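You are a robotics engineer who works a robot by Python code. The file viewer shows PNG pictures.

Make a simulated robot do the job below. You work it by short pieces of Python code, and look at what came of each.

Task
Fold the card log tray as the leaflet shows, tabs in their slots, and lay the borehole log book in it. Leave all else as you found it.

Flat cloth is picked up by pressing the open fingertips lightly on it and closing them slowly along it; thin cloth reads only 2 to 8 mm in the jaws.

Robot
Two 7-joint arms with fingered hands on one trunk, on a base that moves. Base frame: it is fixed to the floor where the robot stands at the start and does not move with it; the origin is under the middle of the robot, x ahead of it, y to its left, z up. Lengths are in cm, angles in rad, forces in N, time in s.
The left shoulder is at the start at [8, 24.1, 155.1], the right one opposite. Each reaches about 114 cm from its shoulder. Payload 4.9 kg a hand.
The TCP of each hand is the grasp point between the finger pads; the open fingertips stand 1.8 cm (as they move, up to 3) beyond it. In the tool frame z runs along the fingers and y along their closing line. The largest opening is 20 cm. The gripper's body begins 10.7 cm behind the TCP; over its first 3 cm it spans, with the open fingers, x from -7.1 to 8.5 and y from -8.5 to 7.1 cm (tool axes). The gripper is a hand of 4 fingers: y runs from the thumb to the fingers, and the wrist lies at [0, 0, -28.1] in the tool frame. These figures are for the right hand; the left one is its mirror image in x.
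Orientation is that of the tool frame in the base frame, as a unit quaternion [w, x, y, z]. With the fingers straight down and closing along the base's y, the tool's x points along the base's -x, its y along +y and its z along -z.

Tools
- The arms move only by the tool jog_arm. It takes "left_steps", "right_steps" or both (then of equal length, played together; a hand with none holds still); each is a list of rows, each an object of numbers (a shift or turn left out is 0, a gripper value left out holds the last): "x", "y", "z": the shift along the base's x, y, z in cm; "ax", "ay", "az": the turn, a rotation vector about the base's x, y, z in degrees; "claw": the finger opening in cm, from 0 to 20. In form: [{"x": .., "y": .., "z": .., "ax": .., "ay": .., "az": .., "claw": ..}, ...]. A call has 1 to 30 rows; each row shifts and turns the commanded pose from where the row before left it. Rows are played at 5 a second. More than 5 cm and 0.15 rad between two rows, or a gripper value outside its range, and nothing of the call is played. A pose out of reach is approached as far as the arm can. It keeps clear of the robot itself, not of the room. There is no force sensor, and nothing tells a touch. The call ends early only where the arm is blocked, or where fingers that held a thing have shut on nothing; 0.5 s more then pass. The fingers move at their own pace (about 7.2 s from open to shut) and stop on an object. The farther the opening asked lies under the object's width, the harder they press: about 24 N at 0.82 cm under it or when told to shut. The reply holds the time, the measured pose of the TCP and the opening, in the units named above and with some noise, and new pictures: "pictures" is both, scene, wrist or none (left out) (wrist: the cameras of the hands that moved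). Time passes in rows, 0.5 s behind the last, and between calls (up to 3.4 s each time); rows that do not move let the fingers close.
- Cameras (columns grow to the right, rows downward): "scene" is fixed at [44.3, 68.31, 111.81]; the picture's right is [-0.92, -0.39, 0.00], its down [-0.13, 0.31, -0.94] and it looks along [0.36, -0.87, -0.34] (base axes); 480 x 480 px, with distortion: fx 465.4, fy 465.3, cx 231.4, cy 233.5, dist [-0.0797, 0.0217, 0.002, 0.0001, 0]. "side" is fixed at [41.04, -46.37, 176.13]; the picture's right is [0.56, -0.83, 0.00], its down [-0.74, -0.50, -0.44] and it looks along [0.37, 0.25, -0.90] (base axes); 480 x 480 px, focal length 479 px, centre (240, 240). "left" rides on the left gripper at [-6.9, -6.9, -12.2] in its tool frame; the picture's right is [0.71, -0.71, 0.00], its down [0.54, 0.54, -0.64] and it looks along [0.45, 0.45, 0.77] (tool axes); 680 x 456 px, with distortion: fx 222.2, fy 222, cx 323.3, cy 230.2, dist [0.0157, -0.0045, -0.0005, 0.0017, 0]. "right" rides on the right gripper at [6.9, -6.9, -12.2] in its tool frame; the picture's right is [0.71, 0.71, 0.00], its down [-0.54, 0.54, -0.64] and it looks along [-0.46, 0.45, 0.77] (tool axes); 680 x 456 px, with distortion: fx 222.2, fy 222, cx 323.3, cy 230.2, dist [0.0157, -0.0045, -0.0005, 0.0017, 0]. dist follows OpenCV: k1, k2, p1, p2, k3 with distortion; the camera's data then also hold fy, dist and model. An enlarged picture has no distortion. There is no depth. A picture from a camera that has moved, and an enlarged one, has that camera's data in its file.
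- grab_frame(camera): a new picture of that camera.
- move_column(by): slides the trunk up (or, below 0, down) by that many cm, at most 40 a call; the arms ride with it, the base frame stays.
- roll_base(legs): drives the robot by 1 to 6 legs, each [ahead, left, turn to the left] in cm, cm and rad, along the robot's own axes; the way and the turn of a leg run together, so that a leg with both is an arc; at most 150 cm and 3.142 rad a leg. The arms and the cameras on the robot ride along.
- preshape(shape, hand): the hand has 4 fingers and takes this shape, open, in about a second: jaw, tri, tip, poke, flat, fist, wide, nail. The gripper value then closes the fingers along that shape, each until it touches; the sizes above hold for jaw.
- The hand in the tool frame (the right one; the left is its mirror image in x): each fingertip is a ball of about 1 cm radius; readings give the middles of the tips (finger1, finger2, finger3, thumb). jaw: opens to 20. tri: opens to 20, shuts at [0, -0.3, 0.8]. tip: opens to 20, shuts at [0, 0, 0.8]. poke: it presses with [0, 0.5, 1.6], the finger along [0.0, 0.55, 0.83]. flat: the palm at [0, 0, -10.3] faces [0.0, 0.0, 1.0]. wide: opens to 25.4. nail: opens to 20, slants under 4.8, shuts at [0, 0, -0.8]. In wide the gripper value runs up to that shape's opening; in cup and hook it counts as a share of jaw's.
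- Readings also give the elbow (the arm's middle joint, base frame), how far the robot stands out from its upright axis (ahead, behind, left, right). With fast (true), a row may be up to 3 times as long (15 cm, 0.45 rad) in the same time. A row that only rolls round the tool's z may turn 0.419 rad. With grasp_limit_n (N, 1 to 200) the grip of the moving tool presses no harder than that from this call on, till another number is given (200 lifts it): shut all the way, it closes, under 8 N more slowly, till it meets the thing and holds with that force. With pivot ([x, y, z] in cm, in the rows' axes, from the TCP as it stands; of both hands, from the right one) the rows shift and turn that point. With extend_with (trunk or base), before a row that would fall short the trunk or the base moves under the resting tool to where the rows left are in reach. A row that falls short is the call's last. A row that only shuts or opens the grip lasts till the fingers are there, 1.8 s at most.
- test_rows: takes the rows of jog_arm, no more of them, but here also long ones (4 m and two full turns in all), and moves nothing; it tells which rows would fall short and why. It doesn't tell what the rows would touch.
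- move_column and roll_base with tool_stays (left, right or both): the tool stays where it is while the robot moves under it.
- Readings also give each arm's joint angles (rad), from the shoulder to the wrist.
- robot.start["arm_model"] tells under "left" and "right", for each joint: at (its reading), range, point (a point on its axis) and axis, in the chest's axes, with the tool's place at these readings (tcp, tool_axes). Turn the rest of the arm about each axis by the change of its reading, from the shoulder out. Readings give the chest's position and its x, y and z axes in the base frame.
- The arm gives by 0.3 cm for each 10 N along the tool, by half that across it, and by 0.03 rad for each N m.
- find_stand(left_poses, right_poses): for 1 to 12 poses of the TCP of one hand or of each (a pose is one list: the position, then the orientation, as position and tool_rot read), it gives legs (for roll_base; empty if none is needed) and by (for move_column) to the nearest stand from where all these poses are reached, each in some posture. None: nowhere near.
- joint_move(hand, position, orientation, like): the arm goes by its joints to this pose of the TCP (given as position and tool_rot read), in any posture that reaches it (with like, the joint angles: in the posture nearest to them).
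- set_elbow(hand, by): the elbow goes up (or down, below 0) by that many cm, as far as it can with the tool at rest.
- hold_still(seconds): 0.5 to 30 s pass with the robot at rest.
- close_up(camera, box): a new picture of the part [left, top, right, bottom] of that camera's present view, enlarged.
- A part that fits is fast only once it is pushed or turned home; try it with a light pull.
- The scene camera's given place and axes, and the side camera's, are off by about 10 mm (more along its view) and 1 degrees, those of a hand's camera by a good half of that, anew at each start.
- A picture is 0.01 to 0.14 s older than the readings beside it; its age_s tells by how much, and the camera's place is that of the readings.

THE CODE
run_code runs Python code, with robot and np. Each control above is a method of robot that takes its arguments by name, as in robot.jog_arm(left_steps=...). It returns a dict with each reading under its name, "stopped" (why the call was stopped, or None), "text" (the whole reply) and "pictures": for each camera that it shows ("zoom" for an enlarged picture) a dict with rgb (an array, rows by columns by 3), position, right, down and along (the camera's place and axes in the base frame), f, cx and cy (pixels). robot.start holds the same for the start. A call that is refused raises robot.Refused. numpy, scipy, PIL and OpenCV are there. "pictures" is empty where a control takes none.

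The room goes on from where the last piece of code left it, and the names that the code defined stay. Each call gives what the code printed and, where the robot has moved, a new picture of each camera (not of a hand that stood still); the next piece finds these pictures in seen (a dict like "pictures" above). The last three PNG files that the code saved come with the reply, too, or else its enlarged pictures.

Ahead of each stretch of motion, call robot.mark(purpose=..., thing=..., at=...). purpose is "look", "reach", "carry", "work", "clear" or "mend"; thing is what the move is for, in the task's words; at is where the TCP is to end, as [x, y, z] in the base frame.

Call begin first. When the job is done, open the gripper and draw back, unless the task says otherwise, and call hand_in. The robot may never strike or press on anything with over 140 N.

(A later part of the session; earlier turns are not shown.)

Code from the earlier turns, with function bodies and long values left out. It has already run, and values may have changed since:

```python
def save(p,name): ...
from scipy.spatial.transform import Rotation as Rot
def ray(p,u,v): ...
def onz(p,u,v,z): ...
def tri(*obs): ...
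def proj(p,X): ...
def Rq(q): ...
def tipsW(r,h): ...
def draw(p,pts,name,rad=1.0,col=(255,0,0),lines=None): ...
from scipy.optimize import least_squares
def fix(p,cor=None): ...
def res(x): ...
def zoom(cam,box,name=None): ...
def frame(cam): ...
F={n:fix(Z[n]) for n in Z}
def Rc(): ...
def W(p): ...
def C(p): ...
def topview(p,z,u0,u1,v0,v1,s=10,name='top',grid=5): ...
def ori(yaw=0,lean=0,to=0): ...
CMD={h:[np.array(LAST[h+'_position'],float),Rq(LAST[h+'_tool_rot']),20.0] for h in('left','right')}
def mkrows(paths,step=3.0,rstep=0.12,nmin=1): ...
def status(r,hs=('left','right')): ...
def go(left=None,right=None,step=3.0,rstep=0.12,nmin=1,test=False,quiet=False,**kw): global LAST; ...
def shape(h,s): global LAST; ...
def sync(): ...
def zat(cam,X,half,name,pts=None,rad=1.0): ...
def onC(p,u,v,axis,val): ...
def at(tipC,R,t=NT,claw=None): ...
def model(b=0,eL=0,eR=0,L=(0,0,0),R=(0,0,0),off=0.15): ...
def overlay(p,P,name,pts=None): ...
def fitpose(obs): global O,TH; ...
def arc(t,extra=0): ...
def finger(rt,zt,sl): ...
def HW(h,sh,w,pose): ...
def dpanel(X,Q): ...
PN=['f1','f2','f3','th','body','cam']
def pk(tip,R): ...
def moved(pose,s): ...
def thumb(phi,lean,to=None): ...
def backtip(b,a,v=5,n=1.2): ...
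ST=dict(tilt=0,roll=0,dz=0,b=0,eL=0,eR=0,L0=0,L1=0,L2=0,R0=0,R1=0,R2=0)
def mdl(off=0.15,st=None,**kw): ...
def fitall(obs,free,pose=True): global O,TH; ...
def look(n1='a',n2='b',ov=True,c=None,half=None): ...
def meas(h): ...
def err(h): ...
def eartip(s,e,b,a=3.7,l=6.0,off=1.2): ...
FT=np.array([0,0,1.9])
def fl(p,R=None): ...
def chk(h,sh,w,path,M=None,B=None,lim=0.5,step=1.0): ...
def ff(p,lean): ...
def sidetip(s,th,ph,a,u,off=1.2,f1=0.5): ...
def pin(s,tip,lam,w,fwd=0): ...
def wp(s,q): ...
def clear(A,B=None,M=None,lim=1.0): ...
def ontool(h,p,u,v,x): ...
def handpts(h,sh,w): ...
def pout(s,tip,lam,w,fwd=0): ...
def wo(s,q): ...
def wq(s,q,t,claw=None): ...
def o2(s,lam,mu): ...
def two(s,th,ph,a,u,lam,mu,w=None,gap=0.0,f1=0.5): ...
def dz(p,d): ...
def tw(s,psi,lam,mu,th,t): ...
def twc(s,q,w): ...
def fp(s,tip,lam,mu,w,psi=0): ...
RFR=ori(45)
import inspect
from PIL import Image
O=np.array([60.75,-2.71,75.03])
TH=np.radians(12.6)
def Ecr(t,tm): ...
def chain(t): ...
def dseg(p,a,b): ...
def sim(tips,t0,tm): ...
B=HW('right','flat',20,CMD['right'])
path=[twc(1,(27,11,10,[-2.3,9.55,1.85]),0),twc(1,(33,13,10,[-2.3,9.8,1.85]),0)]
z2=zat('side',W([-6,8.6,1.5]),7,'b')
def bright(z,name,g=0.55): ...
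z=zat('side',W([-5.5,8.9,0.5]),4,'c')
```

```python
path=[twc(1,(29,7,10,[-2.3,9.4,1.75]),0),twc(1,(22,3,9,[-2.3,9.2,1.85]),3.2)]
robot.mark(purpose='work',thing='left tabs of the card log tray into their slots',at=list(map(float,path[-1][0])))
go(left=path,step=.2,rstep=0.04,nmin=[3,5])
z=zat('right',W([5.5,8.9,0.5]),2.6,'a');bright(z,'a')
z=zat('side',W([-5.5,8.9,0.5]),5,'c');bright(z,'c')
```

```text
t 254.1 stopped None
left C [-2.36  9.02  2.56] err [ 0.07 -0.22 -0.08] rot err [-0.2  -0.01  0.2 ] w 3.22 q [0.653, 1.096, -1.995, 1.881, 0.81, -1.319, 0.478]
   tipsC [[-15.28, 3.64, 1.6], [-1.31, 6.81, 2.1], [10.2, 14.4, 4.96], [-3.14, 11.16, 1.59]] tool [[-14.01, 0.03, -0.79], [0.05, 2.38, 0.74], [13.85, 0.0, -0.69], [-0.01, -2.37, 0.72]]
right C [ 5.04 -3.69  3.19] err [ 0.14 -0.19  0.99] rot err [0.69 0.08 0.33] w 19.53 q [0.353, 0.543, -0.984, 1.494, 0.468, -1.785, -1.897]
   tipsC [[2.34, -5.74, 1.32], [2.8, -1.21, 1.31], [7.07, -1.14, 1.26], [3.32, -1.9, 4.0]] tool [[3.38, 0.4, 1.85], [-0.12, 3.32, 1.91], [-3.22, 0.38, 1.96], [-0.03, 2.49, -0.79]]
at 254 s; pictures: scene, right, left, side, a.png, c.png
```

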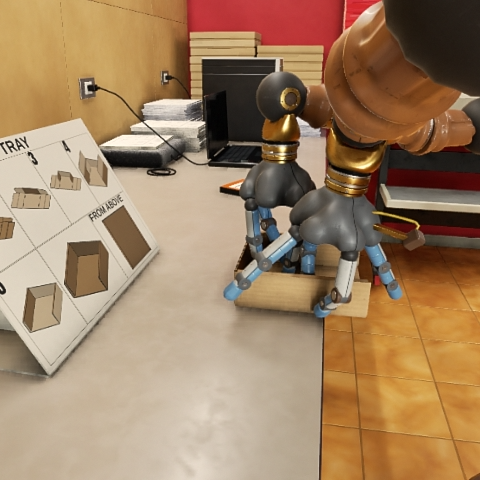

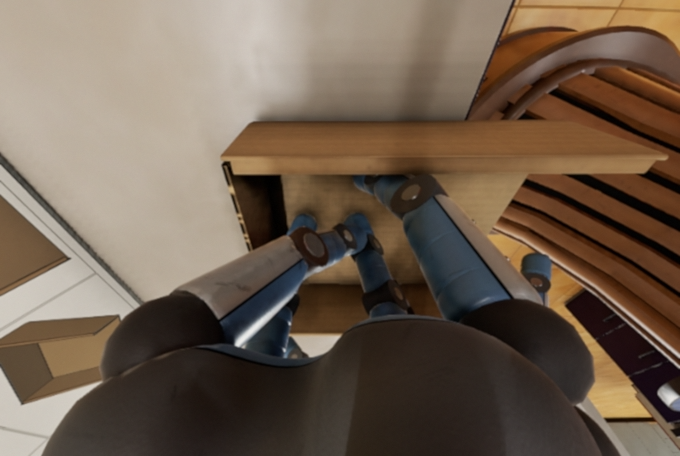

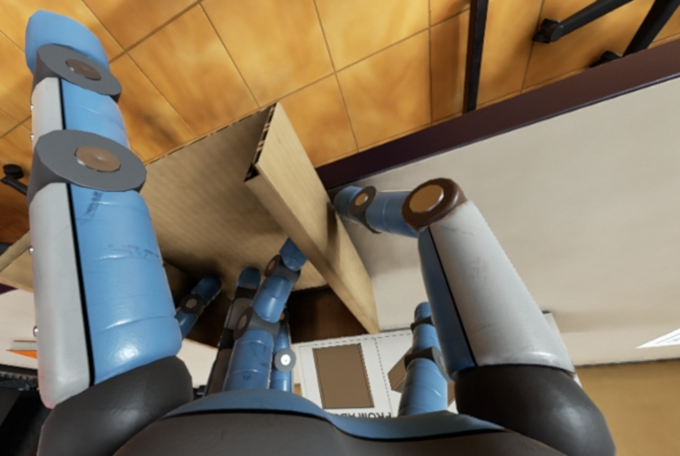

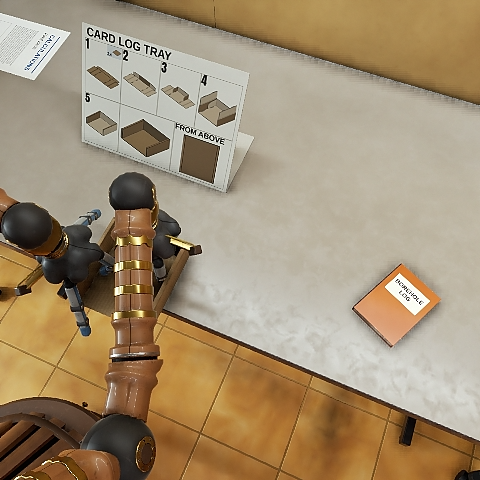

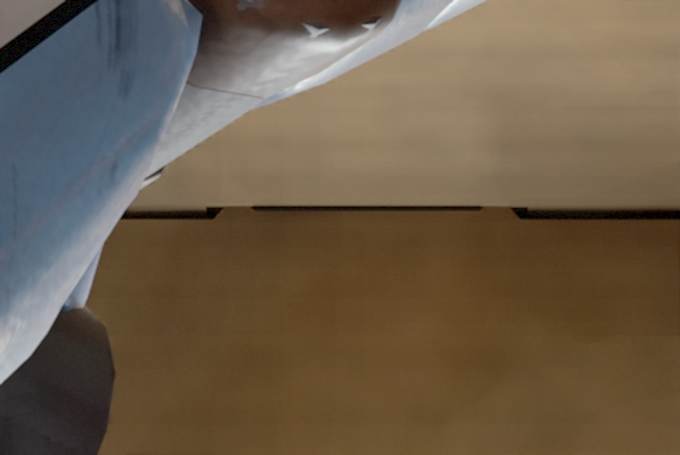

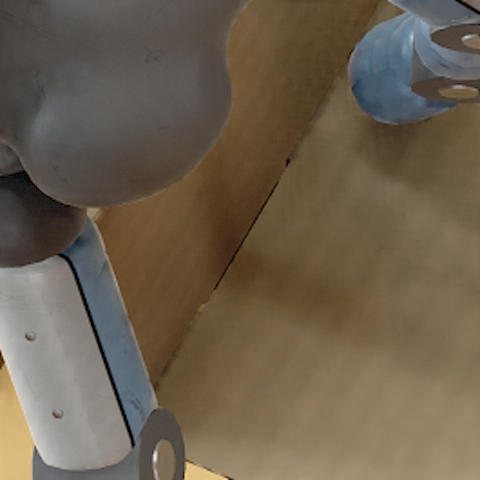

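```python
ST.update(L0=88,L1=90,L2=90)
path=[fp(1,[-1,6.9,6.8],14,6,3.2,12),fp(1,[-0.3,8.0,7.9],26,2,3.2,6),fp(1,[0.3,8.9,7.6],32,0,3.2,4)]
chk('left','tip',3.2,path,mdl(0),B,0.25,step=0.7)
robot.mark(purpose='reach',thing='top of the left wall of the card log tray',at=list(map(float,path[-1][0])))
go(left=path,step=1.0,rstep=0.07)
look(ov=True,c=[0,6,4],half=17)
z=zat('left',W([0,9,6]),7,'c')
```

```text
t 256.8 stopped None
left C [ 0.16 11.41  6.91] err [ 0.04 -0.11  0.01] rot err [-0.01  0.11  0.12] w 3.24 q [0.983, 1.173, -2.039, 1.894, 1.225, -0.766, -0.3]
   tipsC [[-14.46, 11.17, 8.54], [0.35, 8.89, 7.52], [14.72, 12.97, 7.37], [-0.04, 13.17, 4.83]] tool [[-14.66, 0.0, -1.25], [0.01, 2.47, 0.82], [14.6, -0.02, -1.22], [-0.01, -2.6, 0.83]]
right C [ 4.95 -3.62  3.28] err [ 0.06 -0.11  1.08] rot err [0.46 0.49 0.33] w 19.53 q [0.349, 0.546, -0.983, 1.489, 0.469, -1.791, -1.894]
   tipsC [[1.87, -5.71, 1.54], [2.75, -1.34, 1.4], [6.38, -1.65, 1.46], [3.33, -1.99, 4.08]] tool [[3.66, 0.64, 1.75], [-0.02, 3.14, 1.92], [-2.4, 0.39, 1.82], [0.02, 2.31, -0.77]]
at 257 s; pictures: scene, left, side, a.png, b.png, c.png
```

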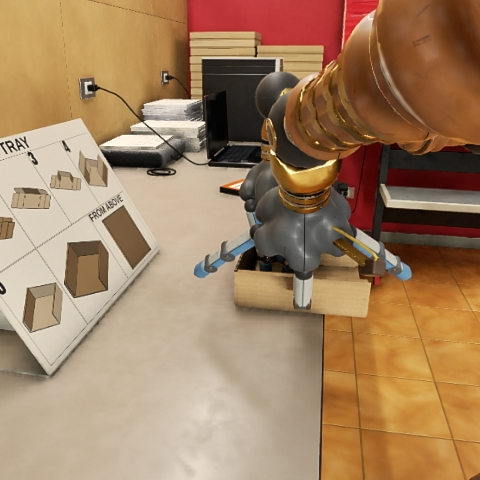

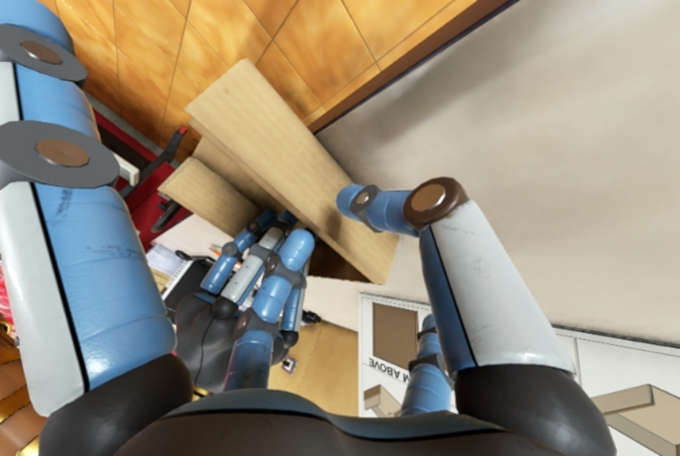

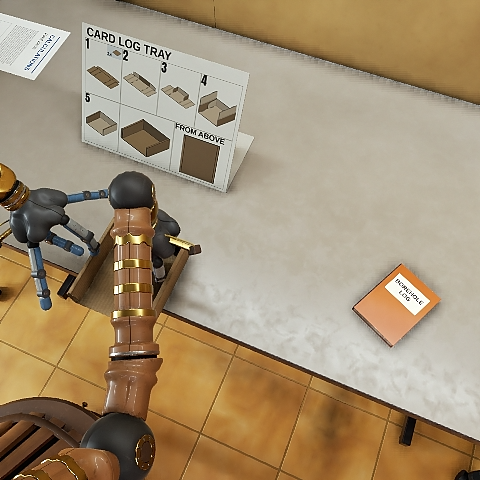

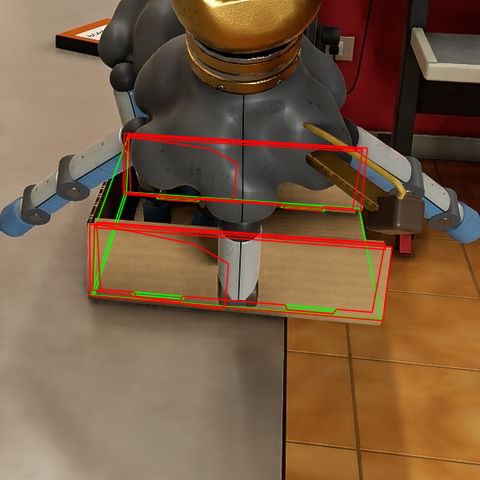

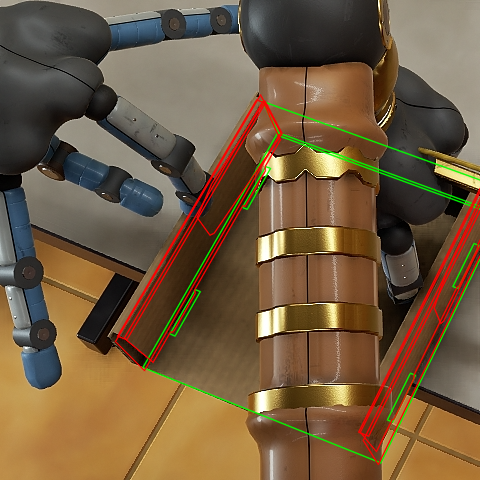

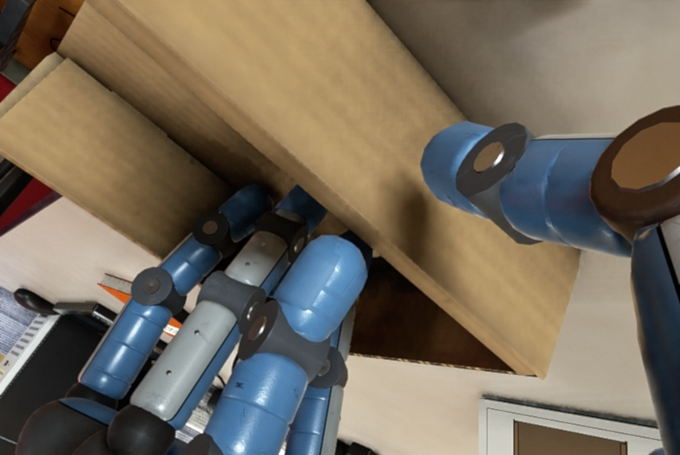

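```python
a,b=F['a'],F['b']
fitall([(a,85,222,'L0',2,-.15),(a,391,247,'L0',1,-.15),(a,89,298,'L0',3,-.15),(a,380,323,'L0',0,-.15),
 (b,113,338,'L0',1,-.15),(b,142,367,'L0',0,0.15),(b,377,461,'base',0,0.15)],['L0'])
top=mdl(0)['L1'][:2,1:];print(top)
vv=float(top[1,0]+0.12)
p1=fp(1,[0.3,vv,7.2],32,0,3.2,4);p2=fp(1,[0.3,vv,6.2],32,0,3.2,4)
print(C(CMD['left'][0]),C(p1[0]))
robot.mark(purpose='work',thing='left tabs of the card log tray pressed home',at=list(map(float,p2[0])))
go(left=[p1,p2],step=.25)
z=zat('right',W([5.5,8.7,0.5]),2.6,'a');bright(z,'a')
z=zat('right',W([-5.5,8.7,0.5]),2.6,'b');bright(z,'b')
z=zat('side',W([-5.5,8.7,0.5]),5,'c');bright(z,'c')
```

```text
pose [60.78 -2.56 75.03] 12.08 {'L0': 91.3} [ 2.3  1.8 -1.3  0.7 -2.4 -0.8  0.8  1.   0.6  0.2  0.2  0.3  0.2  0.6]
desk edge [[-3.651017324475463, 21.971820743743617], [-5.3476014475147275, -27.529181289684473]]
[[9.22 5.9 ]
 [8.49 5.88]]
[-0.04 11.38  6.9 ] [ 0.12 11.23  6.5 ]
t 258.5 stopped None
left C [ 0.16 10.99  5.55] err [ 0.04 -0.24  0.05] rot err [-0.22  0.29  0.35] w 3.33 q [0.976, 1.155, -2.047, 1.862, 1.236, -0.752, -0.335]
   tipsC [[-14.46, 10.7, 7.23], [0.37, 8.1, 6.31], [14.71, 12.61, 5.96], [-0.06, 12.74, 3.47]] tool [[-14.66, 0.0, -1.25], [-0.01, 2.86, 0.9], [14.6, -0.02, -1.22], [-0.01, -2.6, 0.83]]
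right C [ 4.82 -3.65  3.24] err [-0.04 -0.05  1.04] rot err [-0.62  0.89 -0.03] w 0.0 q [0.339, 0.552, -0.988, 1.484, 0.461, -1.803, -1.88]
   tipsC [[1.92, -5.58, 1.44], [2.47, -1.13, 1.43], [6.23, -1.71, 1.38], [3.07, -1.72, 4.21]] tool [[3.39, 0.66, 1.87], [-0.12, 3.44, 1.82], [-2.4, 0.39, 1.82], [-0.08, 2.61, -0.96]]
at 258 s; pictures: scene, right, left, side, a.png, b.png, c.png
```

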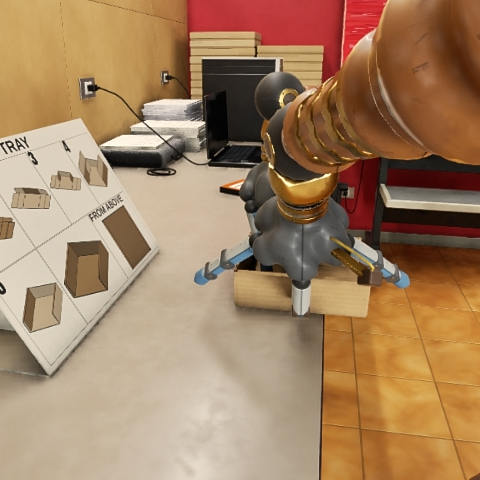

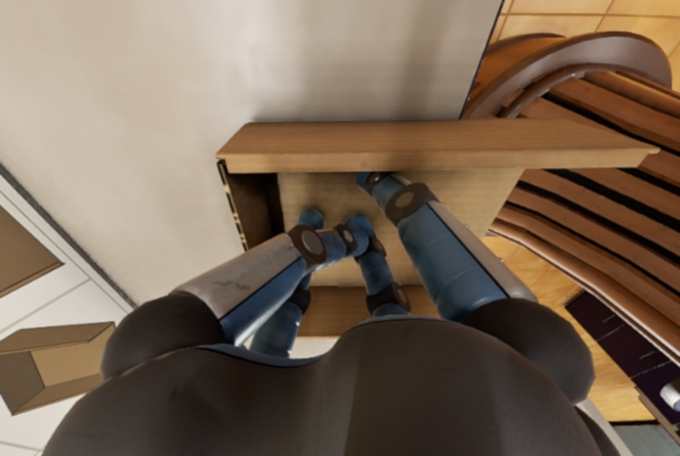

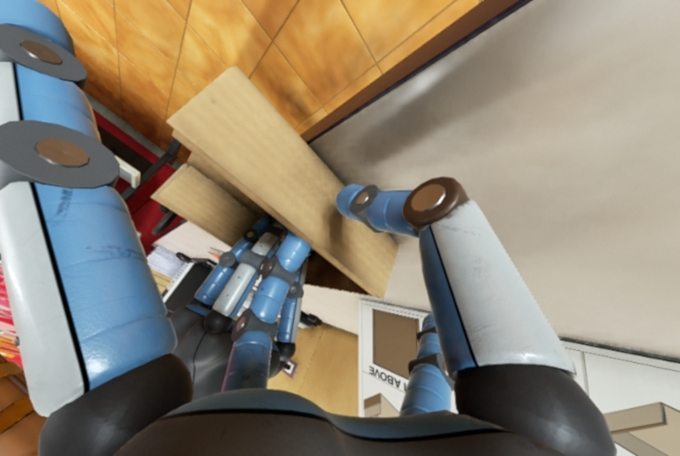

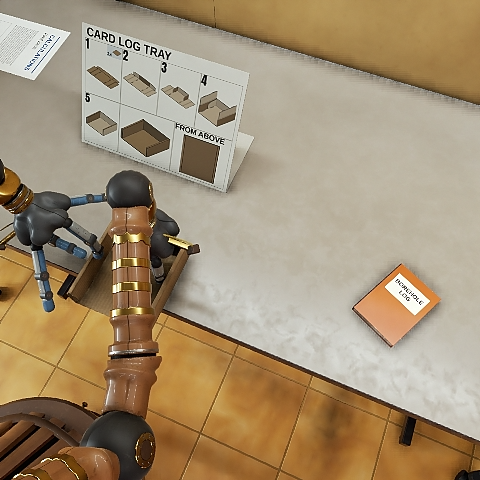

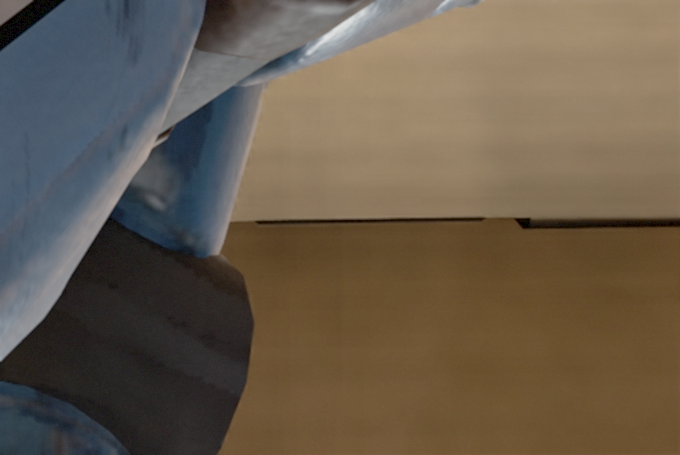

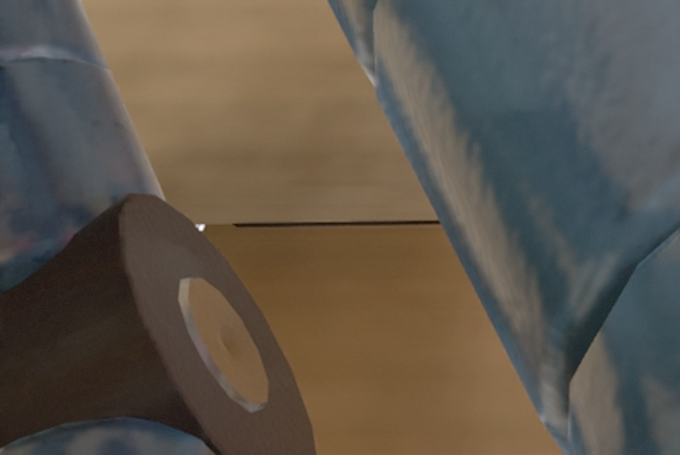

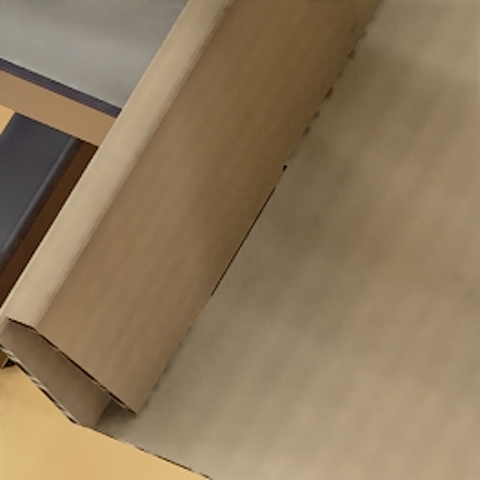

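```python
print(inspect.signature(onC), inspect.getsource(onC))
c=F['c']
for nm,(u,v),zz in (('strip in',(37,329),6.0),('strip out',(8,318),6.0),('wall foot',(84,425),0.15),('flap foot',(137,413),0.42),('bead0',(212,295),.3),('slot end',(286,167),.3)):
    print(nm,onC(c,u,v,zz))
zl=zoom('left',[130,30,330,164],'d')
zr=zat('scene',W([-10,9,3]),5,'e')
zs=zat('side',W([-9,9,3]),6,'f')
for n in 'def': Image.fromarray(F[n]['rgb']).save(n+'.png')
```

```text
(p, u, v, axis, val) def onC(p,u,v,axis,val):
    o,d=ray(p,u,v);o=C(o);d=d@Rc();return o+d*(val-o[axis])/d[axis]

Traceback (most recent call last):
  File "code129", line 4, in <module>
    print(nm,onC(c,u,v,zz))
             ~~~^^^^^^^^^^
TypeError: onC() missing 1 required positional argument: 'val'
at 258 s; pictures: none, as the robot has not moved
```

```python
for nm,(u,v),zz in (('strip in',(37,329),6.0),('strip out',(8,318),6.0),('wall foot',(84,425),0.15),('flap foot',(137,413),0.42),('bead0',(212,295),.3),('slot end',(286,167),.3)):
    print(nm,onC(c,u,v,2,zz))
zl=zoom('left',[130,30,330,164],'d')
zr=zat('scene',W([-10,9,3]),5,'e')
zs=zat('side',W([-9,9,3]),6,'f')
for n in 'def': Image.fromarray(F[n]['rgb']).save(n+'.png')
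```

```text
strip in [-9.89  8.88  6.  ]
strip out [-9.9   9.53  6.  ]
wall foot [-10.17   9.77   0.15]
flap foot [-9.59  8.76  0.42]
bead0 [-6.74  8.7   0.3 ]
slot end [-3.66  8.72  0.3 ]
at 258 s; pictures: d.png, e.png, f.png
```

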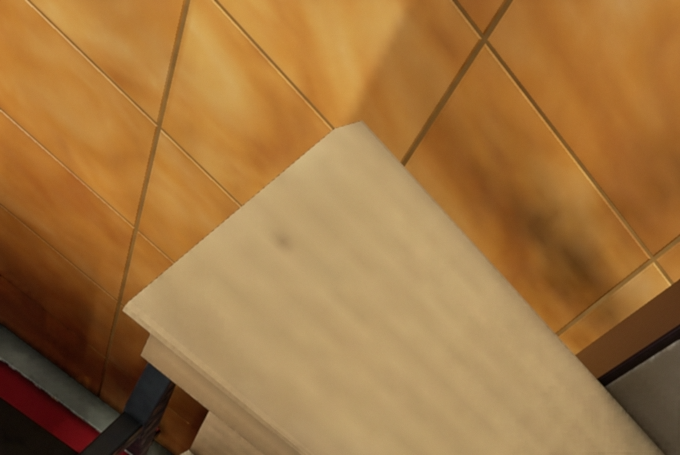

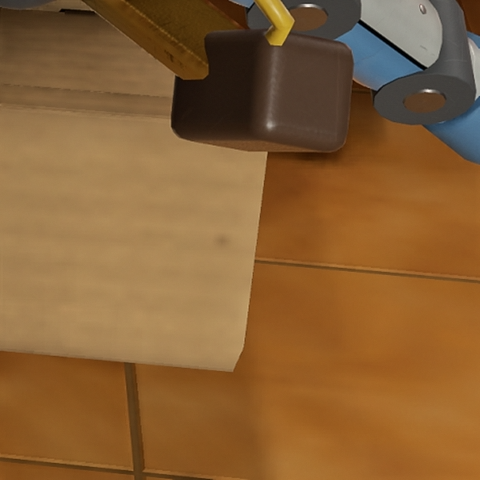

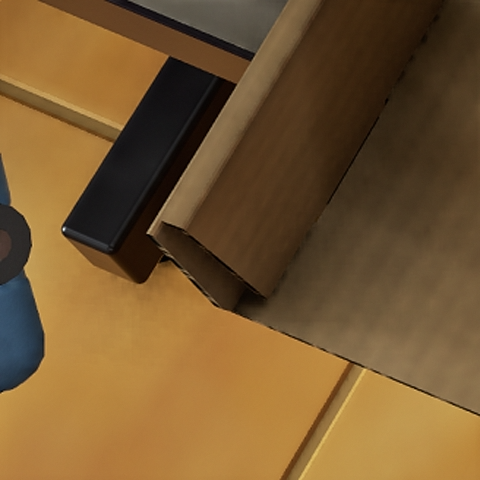

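```python
O=O+Rc()@np.array([0,0.27,0])
path=[fp(1,[0.3,8.35,7.25],32,0,3.2,4),fp(1,[0.3,9.0,7.25],32,0,3.2,4),fp(1,[0.3,9.2,6.15],32,0,3.2,4)]
robot.mark(purpose='work',thing='left tabs of the card log tray pressed home',at=list(map(float,path[-1][0])))
go(left=path,step=[.55,.35,.25])
z=zat('right',W([5.5,8.5,0.5]),2.6,'a');bright(z,'a')
z=zat('right',W([-5.5,8.5,0.5]),2.6,'b');bright(z,'b')
z=zat('side',W([-5.5,8.5,0.5]),5,'c');bright(z,'c')
```

```text
t 260.8 stopped None
left C [ 0.17 11.71  5.98] err [ 0.05 -0.11  0.53] rot err [-1.08  0.07  0.21] w 3.36 q [1.004, 1.159, -2.049, 1.871, 1.255, -0.744, -0.37]
   tipsC [[-14.45, 11.48, 7.6], [0.33, 8.9, 6.74], [14.73, 13.3, 6.42], [-0.03, 13.43, 3.87]] tool [[-14.66, 0.0, -1.25], [-0.05, 2.77, 0.9], [14.6, -0.02, -1.22], [-0.01, -2.6, 0.83]]
right C [ 4.79 -3.86  3.22] err [-0.08  0.01  1.02] rot err [0.14 0.76 0.23] w 0.0 q [0.342, 0.55, -0.983, 1.48, 0.471, -1.796, -1.89]
   tipsC [[2.66, -6.11, 1.42], [2.5, -1.55, 1.33], [6.19, -1.89, 1.39], [2.95, -2.07, 4.19]] tool [[3.08, -0.12, 1.82], [-0.02, 3.23, 1.93], [-2.4, 0.39, 1.82], [0.05, 2.58, -0.94]]
at 261 s; pictures: scene, left, side, a.png, b.png, c.png
```

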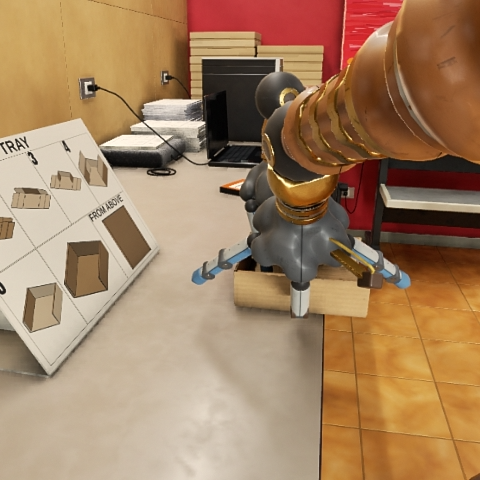

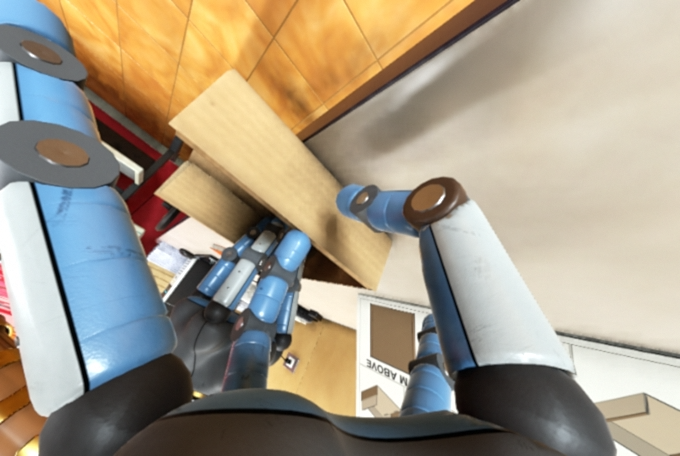

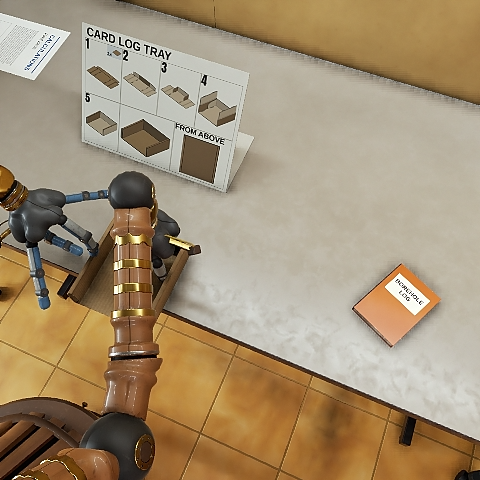

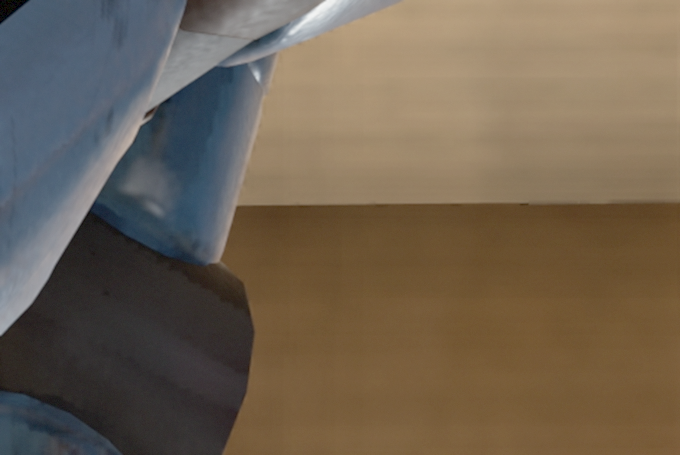

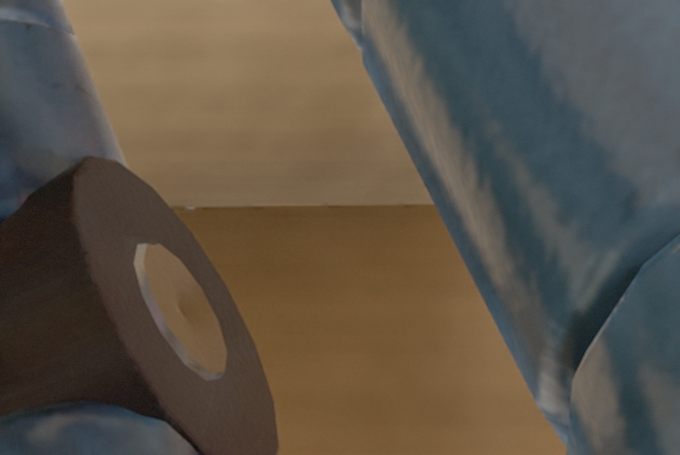

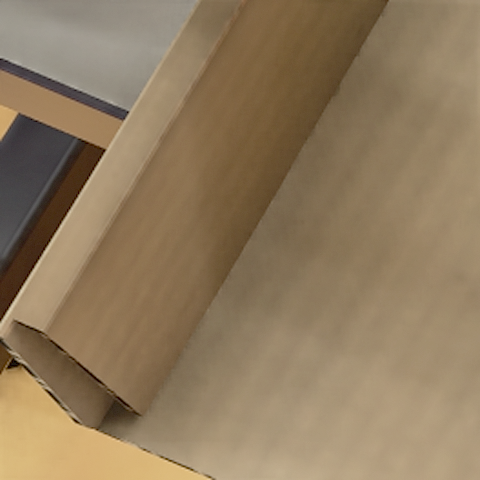

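```python
ST.update(L0=91,L1=90,L2=88,eL=90,b=90)
print(robot.start['left_position'],robot.start['left_tool_rot'],robot.start['right_position'],robot.start['right_tool_rot'],robot.start['left_joint angles'])
print(FT,PN)
for zt in (2.0,3.0,4.0):
    X,r,idx=HW('right','flat',20,at([5,0,zt],RFR,FT));Xc=C(X)
    for i in range(4):
        m=(idx==i)&(Xc[:,2]<5.9+r)
        if m.any():
            e=Xc[m,0]+np.sqrt(np.maximum(0,r[m]**2-np.maximum(0,Xc[m,2]-5.87)**2));j=e.argmax();print(zt,PN[i],round(e[j],2),Xc[m][j].round(2))
z1=zoom('side',[342,252,450,360],'k1');z2=zoom('scene',[212,150,292,230],'k2')
for n in('k1','k2'): Image.fromarray(F[n]['rgb']).save(n+'.png')
```

```text
[58.72, 3.41, 97.75] [-0.001, 0.001, 1.0, 0.001] [50.26, -47.48, 92.34] [-0.002, -0.001, 1.0, 0.001] [-0.41, 0.25, 0.024, 1.747, -0.007, -1.995, 1.955]
[0.  0.  1.9] ['f1', 'f2', 'f3', 'th', 'body', 'cam']
2.0 f1 3.42 [ 2.37 -2.03  2.  ]
2.0 f2 3.73 [2.68 2.35 2.  ]
2.0 f3 8.91 [7.83 3.17 6.09]
2.0 th 5.41 [4.78 0.22 6.77]
3.0 f1 3.42 [ 2.37 -2.03  3.  ]
3.0 f2 3.73 [2.68 2.35 3.  ]
3.0 f3 8.74 [7.64 3.04 5.93]
3.0 th 4.61 [3.72 1.3  6.43]
4.0 f1 3.42 [ 2.37 -2.03  4.  ]
4.0 f2 3.73 [2.68 2.35 4.  ]
4.0 f3 8.54 [7.55 2.97 6.35]
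4.0 th 3.82 [3.18 1.85 6.7 ]
at 261 s; pictures: k1.png, k2.png
```

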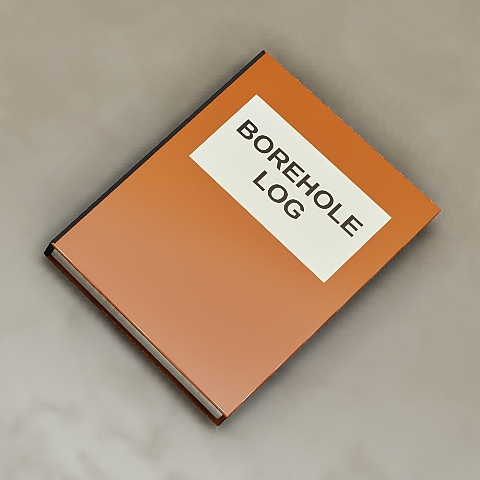

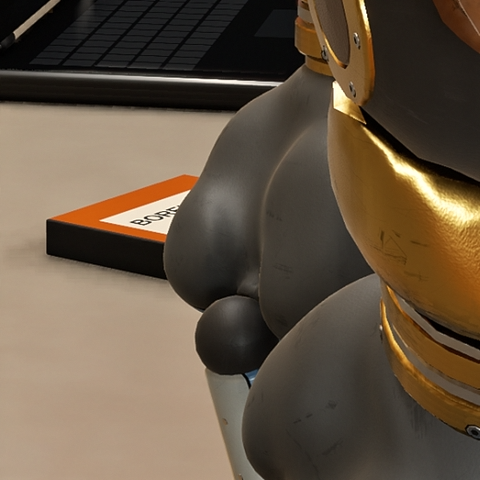

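```python
L1=fp(1,[0.3,9.6,9.5],30,0,3.2,4);L2=fp(1,[-3,17,17],24,0,3.2,4);L3=fp(1,[-9,26,24],18,0,3.2,4)
R2=at([5.0,-3.5,2.2],RFR,FT);R3=at([5.4,-3.1,2.4],RFR,FT);R4=at([10.5,-3.1,2.4],RFR,FT);R5=at([15.5,-3.1,2.4],RFR,FT)
r=go(left=[L1,L2,L3,None,None],right=[None,R2,R3,R4,R5],test=True)
chk('right','flat',20,[R2,R3,R4,R5],None,HW('left','tip',3.2,L3),0.0)
print(clear(HW('right','flat',20,R5),None,None,8))
if 'every row' in r['text']:
    robot.mark(purpose='clear',thing='card log tray',at=list(map(float,L3[0])))
    go(left=[L1,L2,L3],right=[None,R2,R3],step=[1.7,3,3],rstep=0.08)
    look(ov=True,c=[2,0,2],half=18)
    z=zat('right',W([0,8.5,0.5]),8,'c');bright(z,'c')
```

```text
15 every row is in reach
left fingertips at the last pose, as now bent (base frame): [[31.7, 20.1, 100.5], [46.6, 20.9, 98.9], [59.8, 28.2, 99.8], [45.2, 25.9, 97.3]]
right fingertips at the last pose, as now bent (base frame): [[75.0, -4.9, 77.6], [73.6, -0.4, 77.5], [77.4, 0.0, 77.6], [74.4, -0.9, 80.2]]
desk:f1 1.35, desk:f2 1.35, desk:f3 1.35, desk:th 4.05
t 263.8 stopped None
left C [-9.07 28.64 23.86] err [ 0.11 -0.07 -0.1 ] rot err [-0.22  0.2   0.43] w 3.31 q [1.319, 1.573, -1.936, 2.412, 1.377, -1.023, -0.19]
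   tipsC [[-23.68, 27.95, 25.42], [-8.87, 26.07, 23.92], [5.49, 30.12, 24.64], [-9.22, 30.83, 22.4]] tool [[-14.66, 0.0, -1.25], [0.01, 2.47, 0.75], [14.6, -0.02, -1.22], [0.05, -2.54, 0.7]]
right C [ 5.33 -3.13  4.5 ] err [-0.07 -0.03  0.2 ] rot err [-0.08 -0.14  0.33] w 19.54 q [0.332, 0.559, -0.981, 1.51, 0.468, -1.81, -1.871]
   tipsC [[2.71, -4.99, 2.61], [3.01, -0.61, 2.69], [6.76, -1.16, 2.68], [3.4, -1.21, 5.52]] tool [[3.17, 0.54, 1.89], [-0.13, 3.43, 1.8], [-2.4, 0.39, 1.82], [0.02, 2.72, -1.03]]
at 264 s; pictures: scene, right, left, side, a.png, b.png, c.png
```

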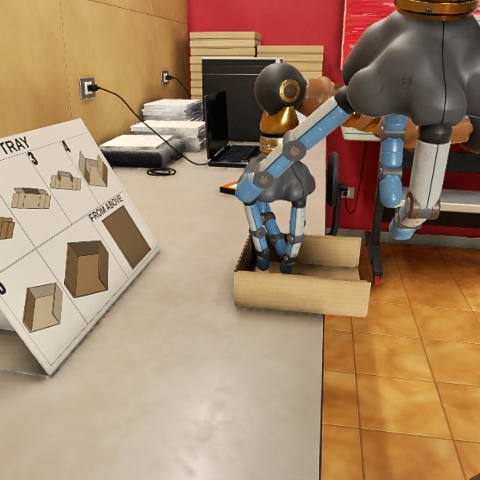

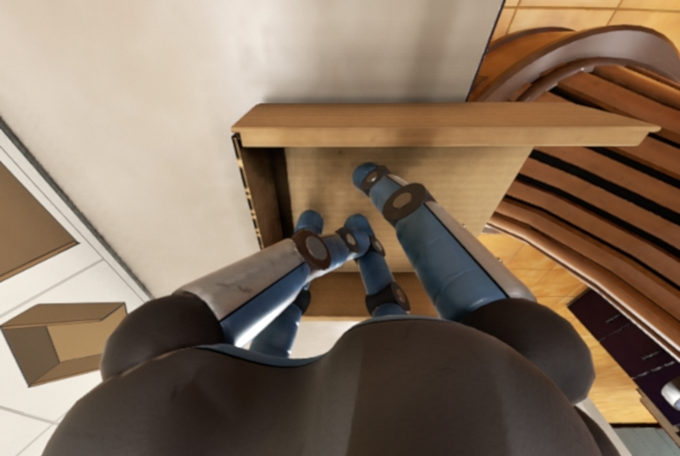

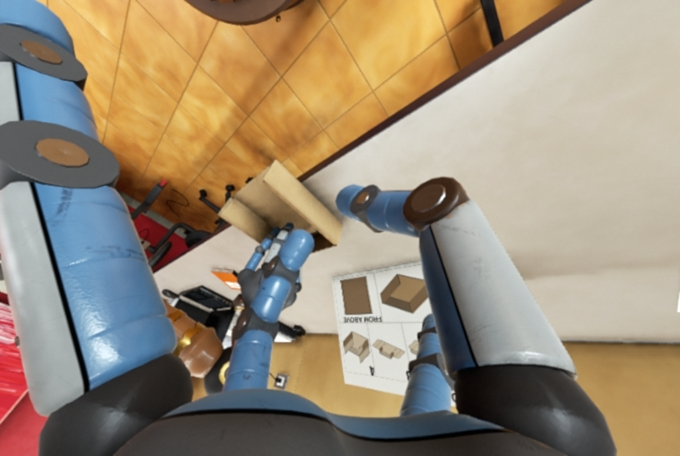

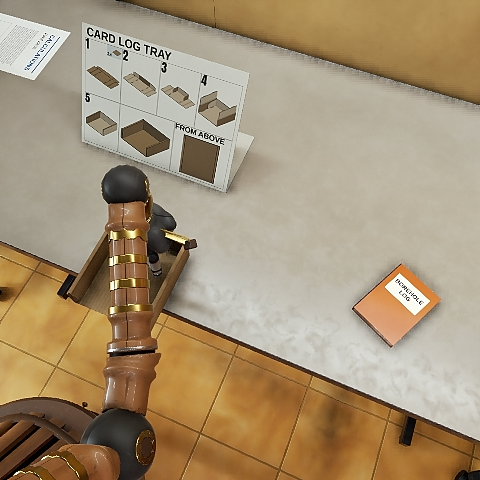

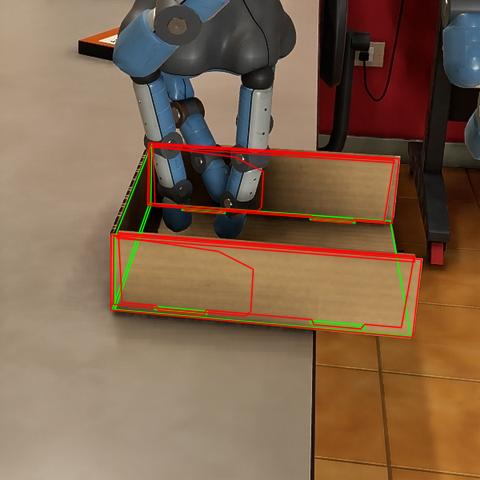

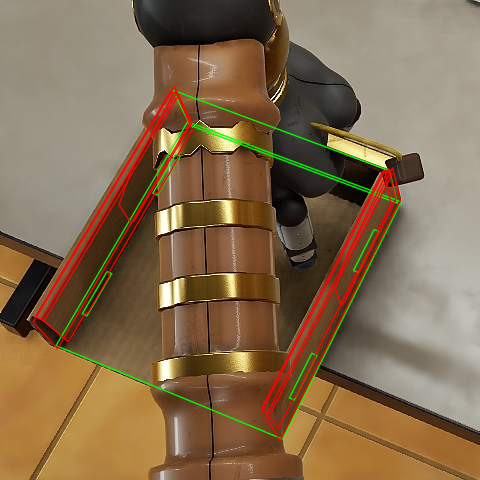

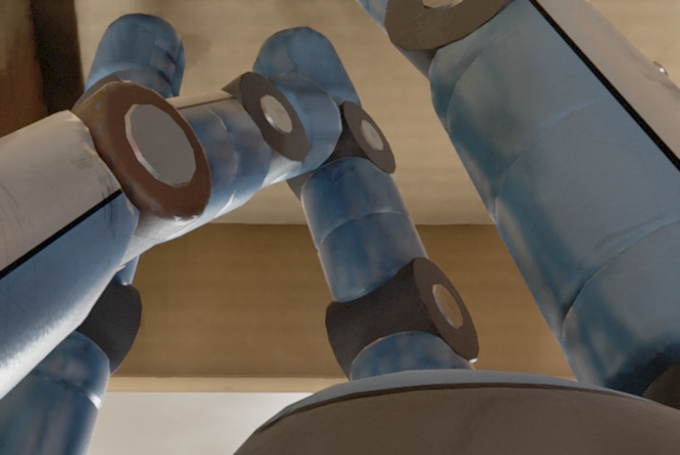

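```python
robot.mark(purpose='carry',thing='card log tray back onto the desk',at=list(map(float,R5[0])))
go(right=[R4],step=0.8)
look(ov=False,c=[5,0,2],half=18)
O0,TH0=O.copy(),TH
Mo={k:Q+[4,0,0] for k,Q in mdl().items()}
overlay(F['a'],Mo,'a');overlay(F['b'],Mo,'b')
```

```text
t 265.7 stopped None
left C [-9.05 28.64 23.83] err [ 0.13 -0.08 -0.13] rot err [-0.09  0.42  0.39] w 3.31 q [1.319, 1.573, -1.936, 2.412, 1.381, -1.025, -0.19]
   tipsC [[-23.66, 27.95, 25.44], [-8.85, 26.06, 23.88], [5.51, 30.1, 24.56], [-9.2, 30.83, 22.38]] tool [[-14.66, 0.0, -1.25], [0.01, 2.47, 0.75], [14.6, -0.02, -1.22], [0.05, -2.54, 0.7]]
right C [10.36 -3.22  4.39] err [-0.14 -0.12  0.09] rot err [-0.11 -0.03  0.33] w 19.54 q [0.234, 0.665, -0.932, 1.326, 0.525, -1.733, -1.887]
   tipsC [[7.74, -5.08, 2.5], [7.99, -0.73, 2.5], [11.79, -1.26, 2.57], [8.43, -1.31, 5.42]] tool [[3.17, 0.54, 1.89], [-0.08, 3.45, 1.88], [-2.4, 0.39, 1.82], [0.02, 2.72, -1.03]]
at 266 s; pictures: scene, right, side, a.png, b.png
```

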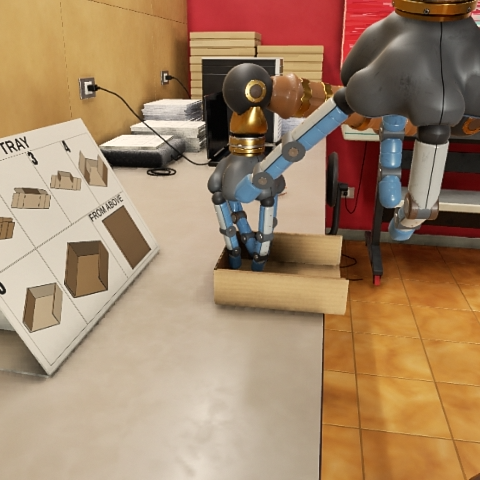

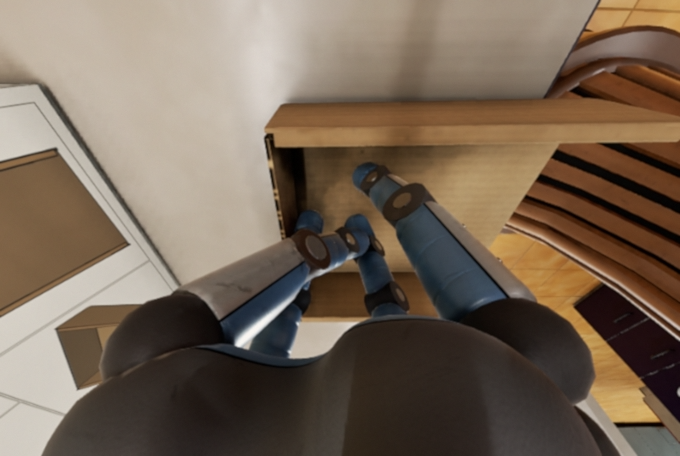

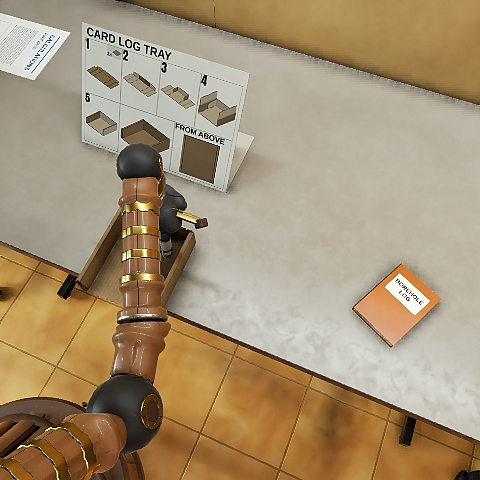

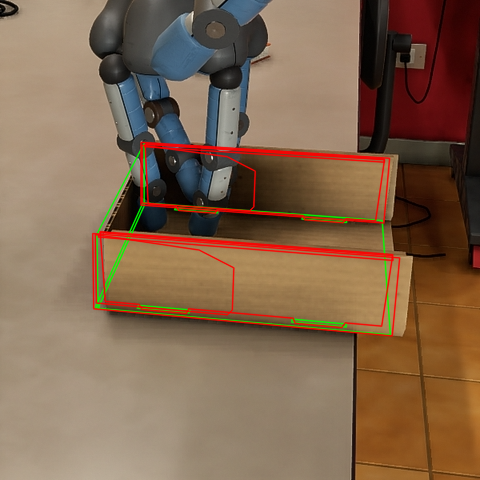

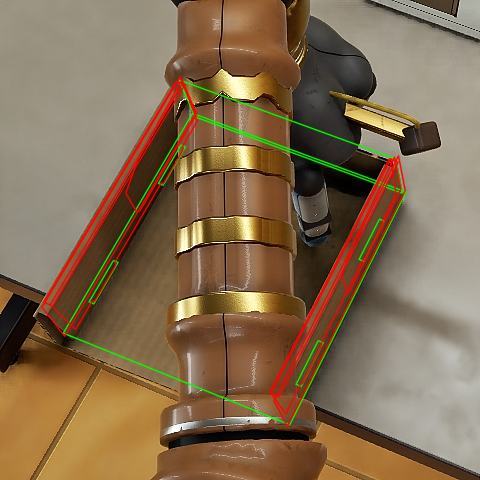

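```python
R5=at([16.5,-3.1,2.4],RFR,FT);R6=at([15.2,-3.3,8.2],RFR,FT);R7=at([12,-10,12.5],ori(40),FT)
r=go(right=[R5,R6,R7],test=True)
if 'every row' in r['text']:
    robot.mark(purpose='carry',thing='card log tray back onto the desk',at=list(map(float,R5[0])))
    go(right=[R5],step=0.8,quiet=True)
    robot.mark(purpose='clear',thing='card log tray',at=list(map(float,R7[0])))
    go(right=[R6,R7],step=[2,3])
    look(ov=False,c=[10,0,2],half=18)
    z2=zoom('scene',[212,150,292,230],'k2')
    for n in('a','b','k2'): Image.fromarray(F[n]['rgb']).save(n+'.png')
```

```text
7 every row is in reach
right fingertips at the last pose, as now bent (base frame): [[72.0, -11.9, 87.6], [71.8, -7.6, 87.6], [75.6, -7.6, 87.7], [72.3, -8.1, 90.5]]
t 269.3 stopped None
left C [-9.07 28.64 23.83] err [ 0.11 -0.07 -0.13] rot err [-0.21  0.41  0.28] w 3.31 q [1.321, 1.573, -1.936, 2.412, 1.381, -1.025, -0.192]
   tipsC [[-23.68, 27.99, 25.44], [-8.87, 26.07, 23.89], [5.49, 30.08, 24.56], [-9.22, 30.83, 22.37]] tool [[-14.66, 0.0, -1.25], [0.01, 2.47, 0.75], [14.6, -0.02, -1.22], [0.05, -2.54, 0.7]]
right C [ 11.82 -10.07  14.34] err [-0.18 -0.07 -0.06] rot err [ 0.22 -0.42 -0.03] w 19.54 q [0.314, 0.744, -0.855, 1.435, 0.574, -1.904, -1.873]
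   tipsC [[9.06, -11.69, 12.42], [9.68, -7.37, 12.45], [13.42, -8.22, 12.54], [10.05, -8.0, 15.37]] tool [[3.17, 0.54, 1.89], [-0.08, 3.45, 1.88], [-2.4, 0.39, 1.82], [0.02, 2.72, -1.03]]
at 269 s; pictures: scene, right, side, a.png, b.png, k2.png
```

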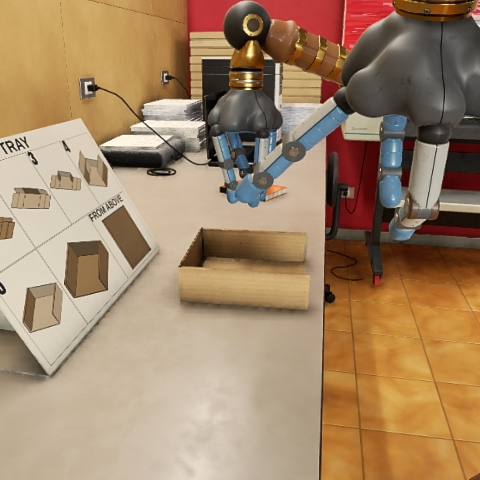

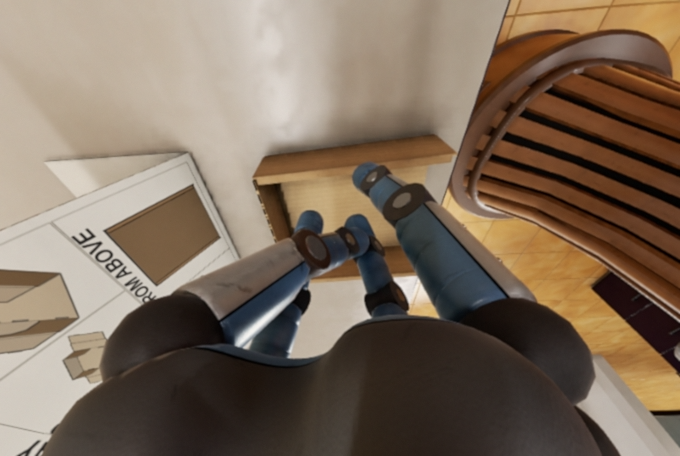

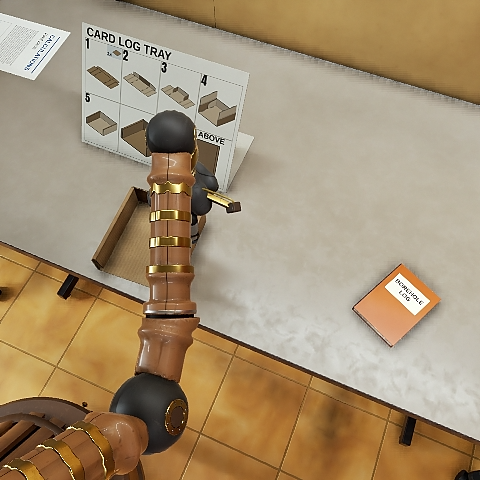

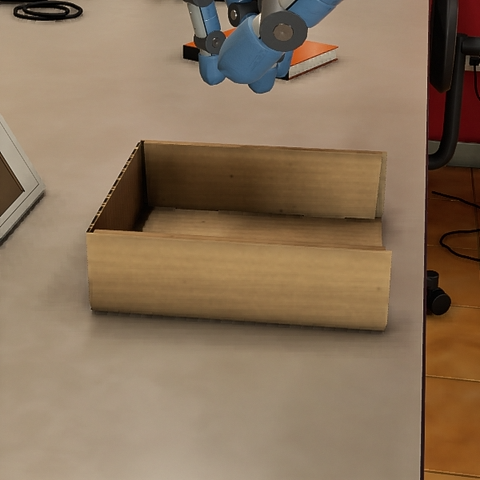

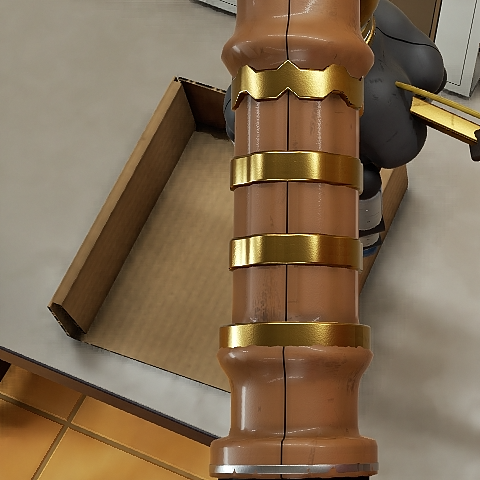

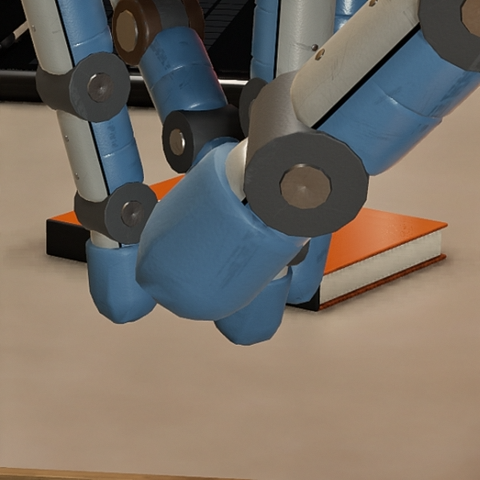

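```python
O=O0+Rc()@np.array([9.2,0,0])
a,b=F['a'],F['b']
fitall([(a,86,233,'L0',2,-.15),(a,392,252,'L0',1,-.15),(a,91,310,'L0',3,-.15),(a,385,330,'L0',0,-.15),(a,387,152,'R0',1,-.15),(a,141,141,'R0',2,-.15),
 (b,48,306,'L0',1,-.15),(b,78,339,'L0',0,0.15),(b,176,78,'L0',2,-.15)],[])
k1,k2=F['k1'],F['k2']
obsB=[(k1,264,50,(1,1,1)),(k1,441,211,(1,-1,1)),(k1,227,418,(-1,-1,1)),(k1,50,243,(-1,1,1)),(k1,43,254,(-1,1,0)),(k1,218,427,(-1,-1,0)),
      (k2,46,220,(1,1,1)),(k2,47,254,(1,1,0)),(k2,448,224,(-1,-1,1)),(k2,446,258,(-1,-1,0)),(k2,318,311,(-1,1,0)),(k2,185,175,(1,-1,1))]
def bpt(x,c): return np.r_[x[:2],O[2]]+Rot.from_euler('z',x[2]).as_matrix()@(np.array(c)*[x[3]/2,x[4]/2,x[5]])
def fB(x): return np.r_[np.concatenate([proj(p,bpt(x,c))-[u,v]+(x[6:8] if p is k2 else 0) for p,u,v,c in obsB]),x[6:8]*0.02]
sB=least_squares(fB,[80,-51,-.26,16,11.5,1.7,0,0]);BK=sB.x;print(BK.round(2),np.degrees(BK[2]),sB.fun.round(1))
z=zat('scene',W([-5.5,-8.5,0.5]),6,'a');bright(z,'a')
z=zat('scene',W([5.5,-8.5,0.5]),6,'b');bright(z,'b')
z=zat('left',W([0,-8.5,0.5]),8,'c');bright(z,'c')
```

```text
pose [69.91 -0.84 75.03] 14.38 {} [ 0.4  0.9 -0.9  0.6 -1.7 -0.5  0.9  0.5 -0.2  0.2  0.2 -0.9  2.7  1.3 -3.   1.1  0.5 -0.9]
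desk edge [[-12.040011519102096, 22.699367111134787], [-15.718731530587968, -26.693897805016416]]
[ 88.36 -54.69  -0.26  15.86  11.45   1.7   -0.11  -2.84] -15.139909555917647 [-0.4  0.6 -0.3 -0.3  0.3 -0.1  0.5  0.   0.5  0.1 -0.6 -0.2  0.2  0.1 -0.6 -0.   0.6 -0.2  1.1 -0.3 -0.9  0.5 -0.4 -0.1 -0.  -0.1]
at 269 s; pictures: a.png, b.png, c.png
```

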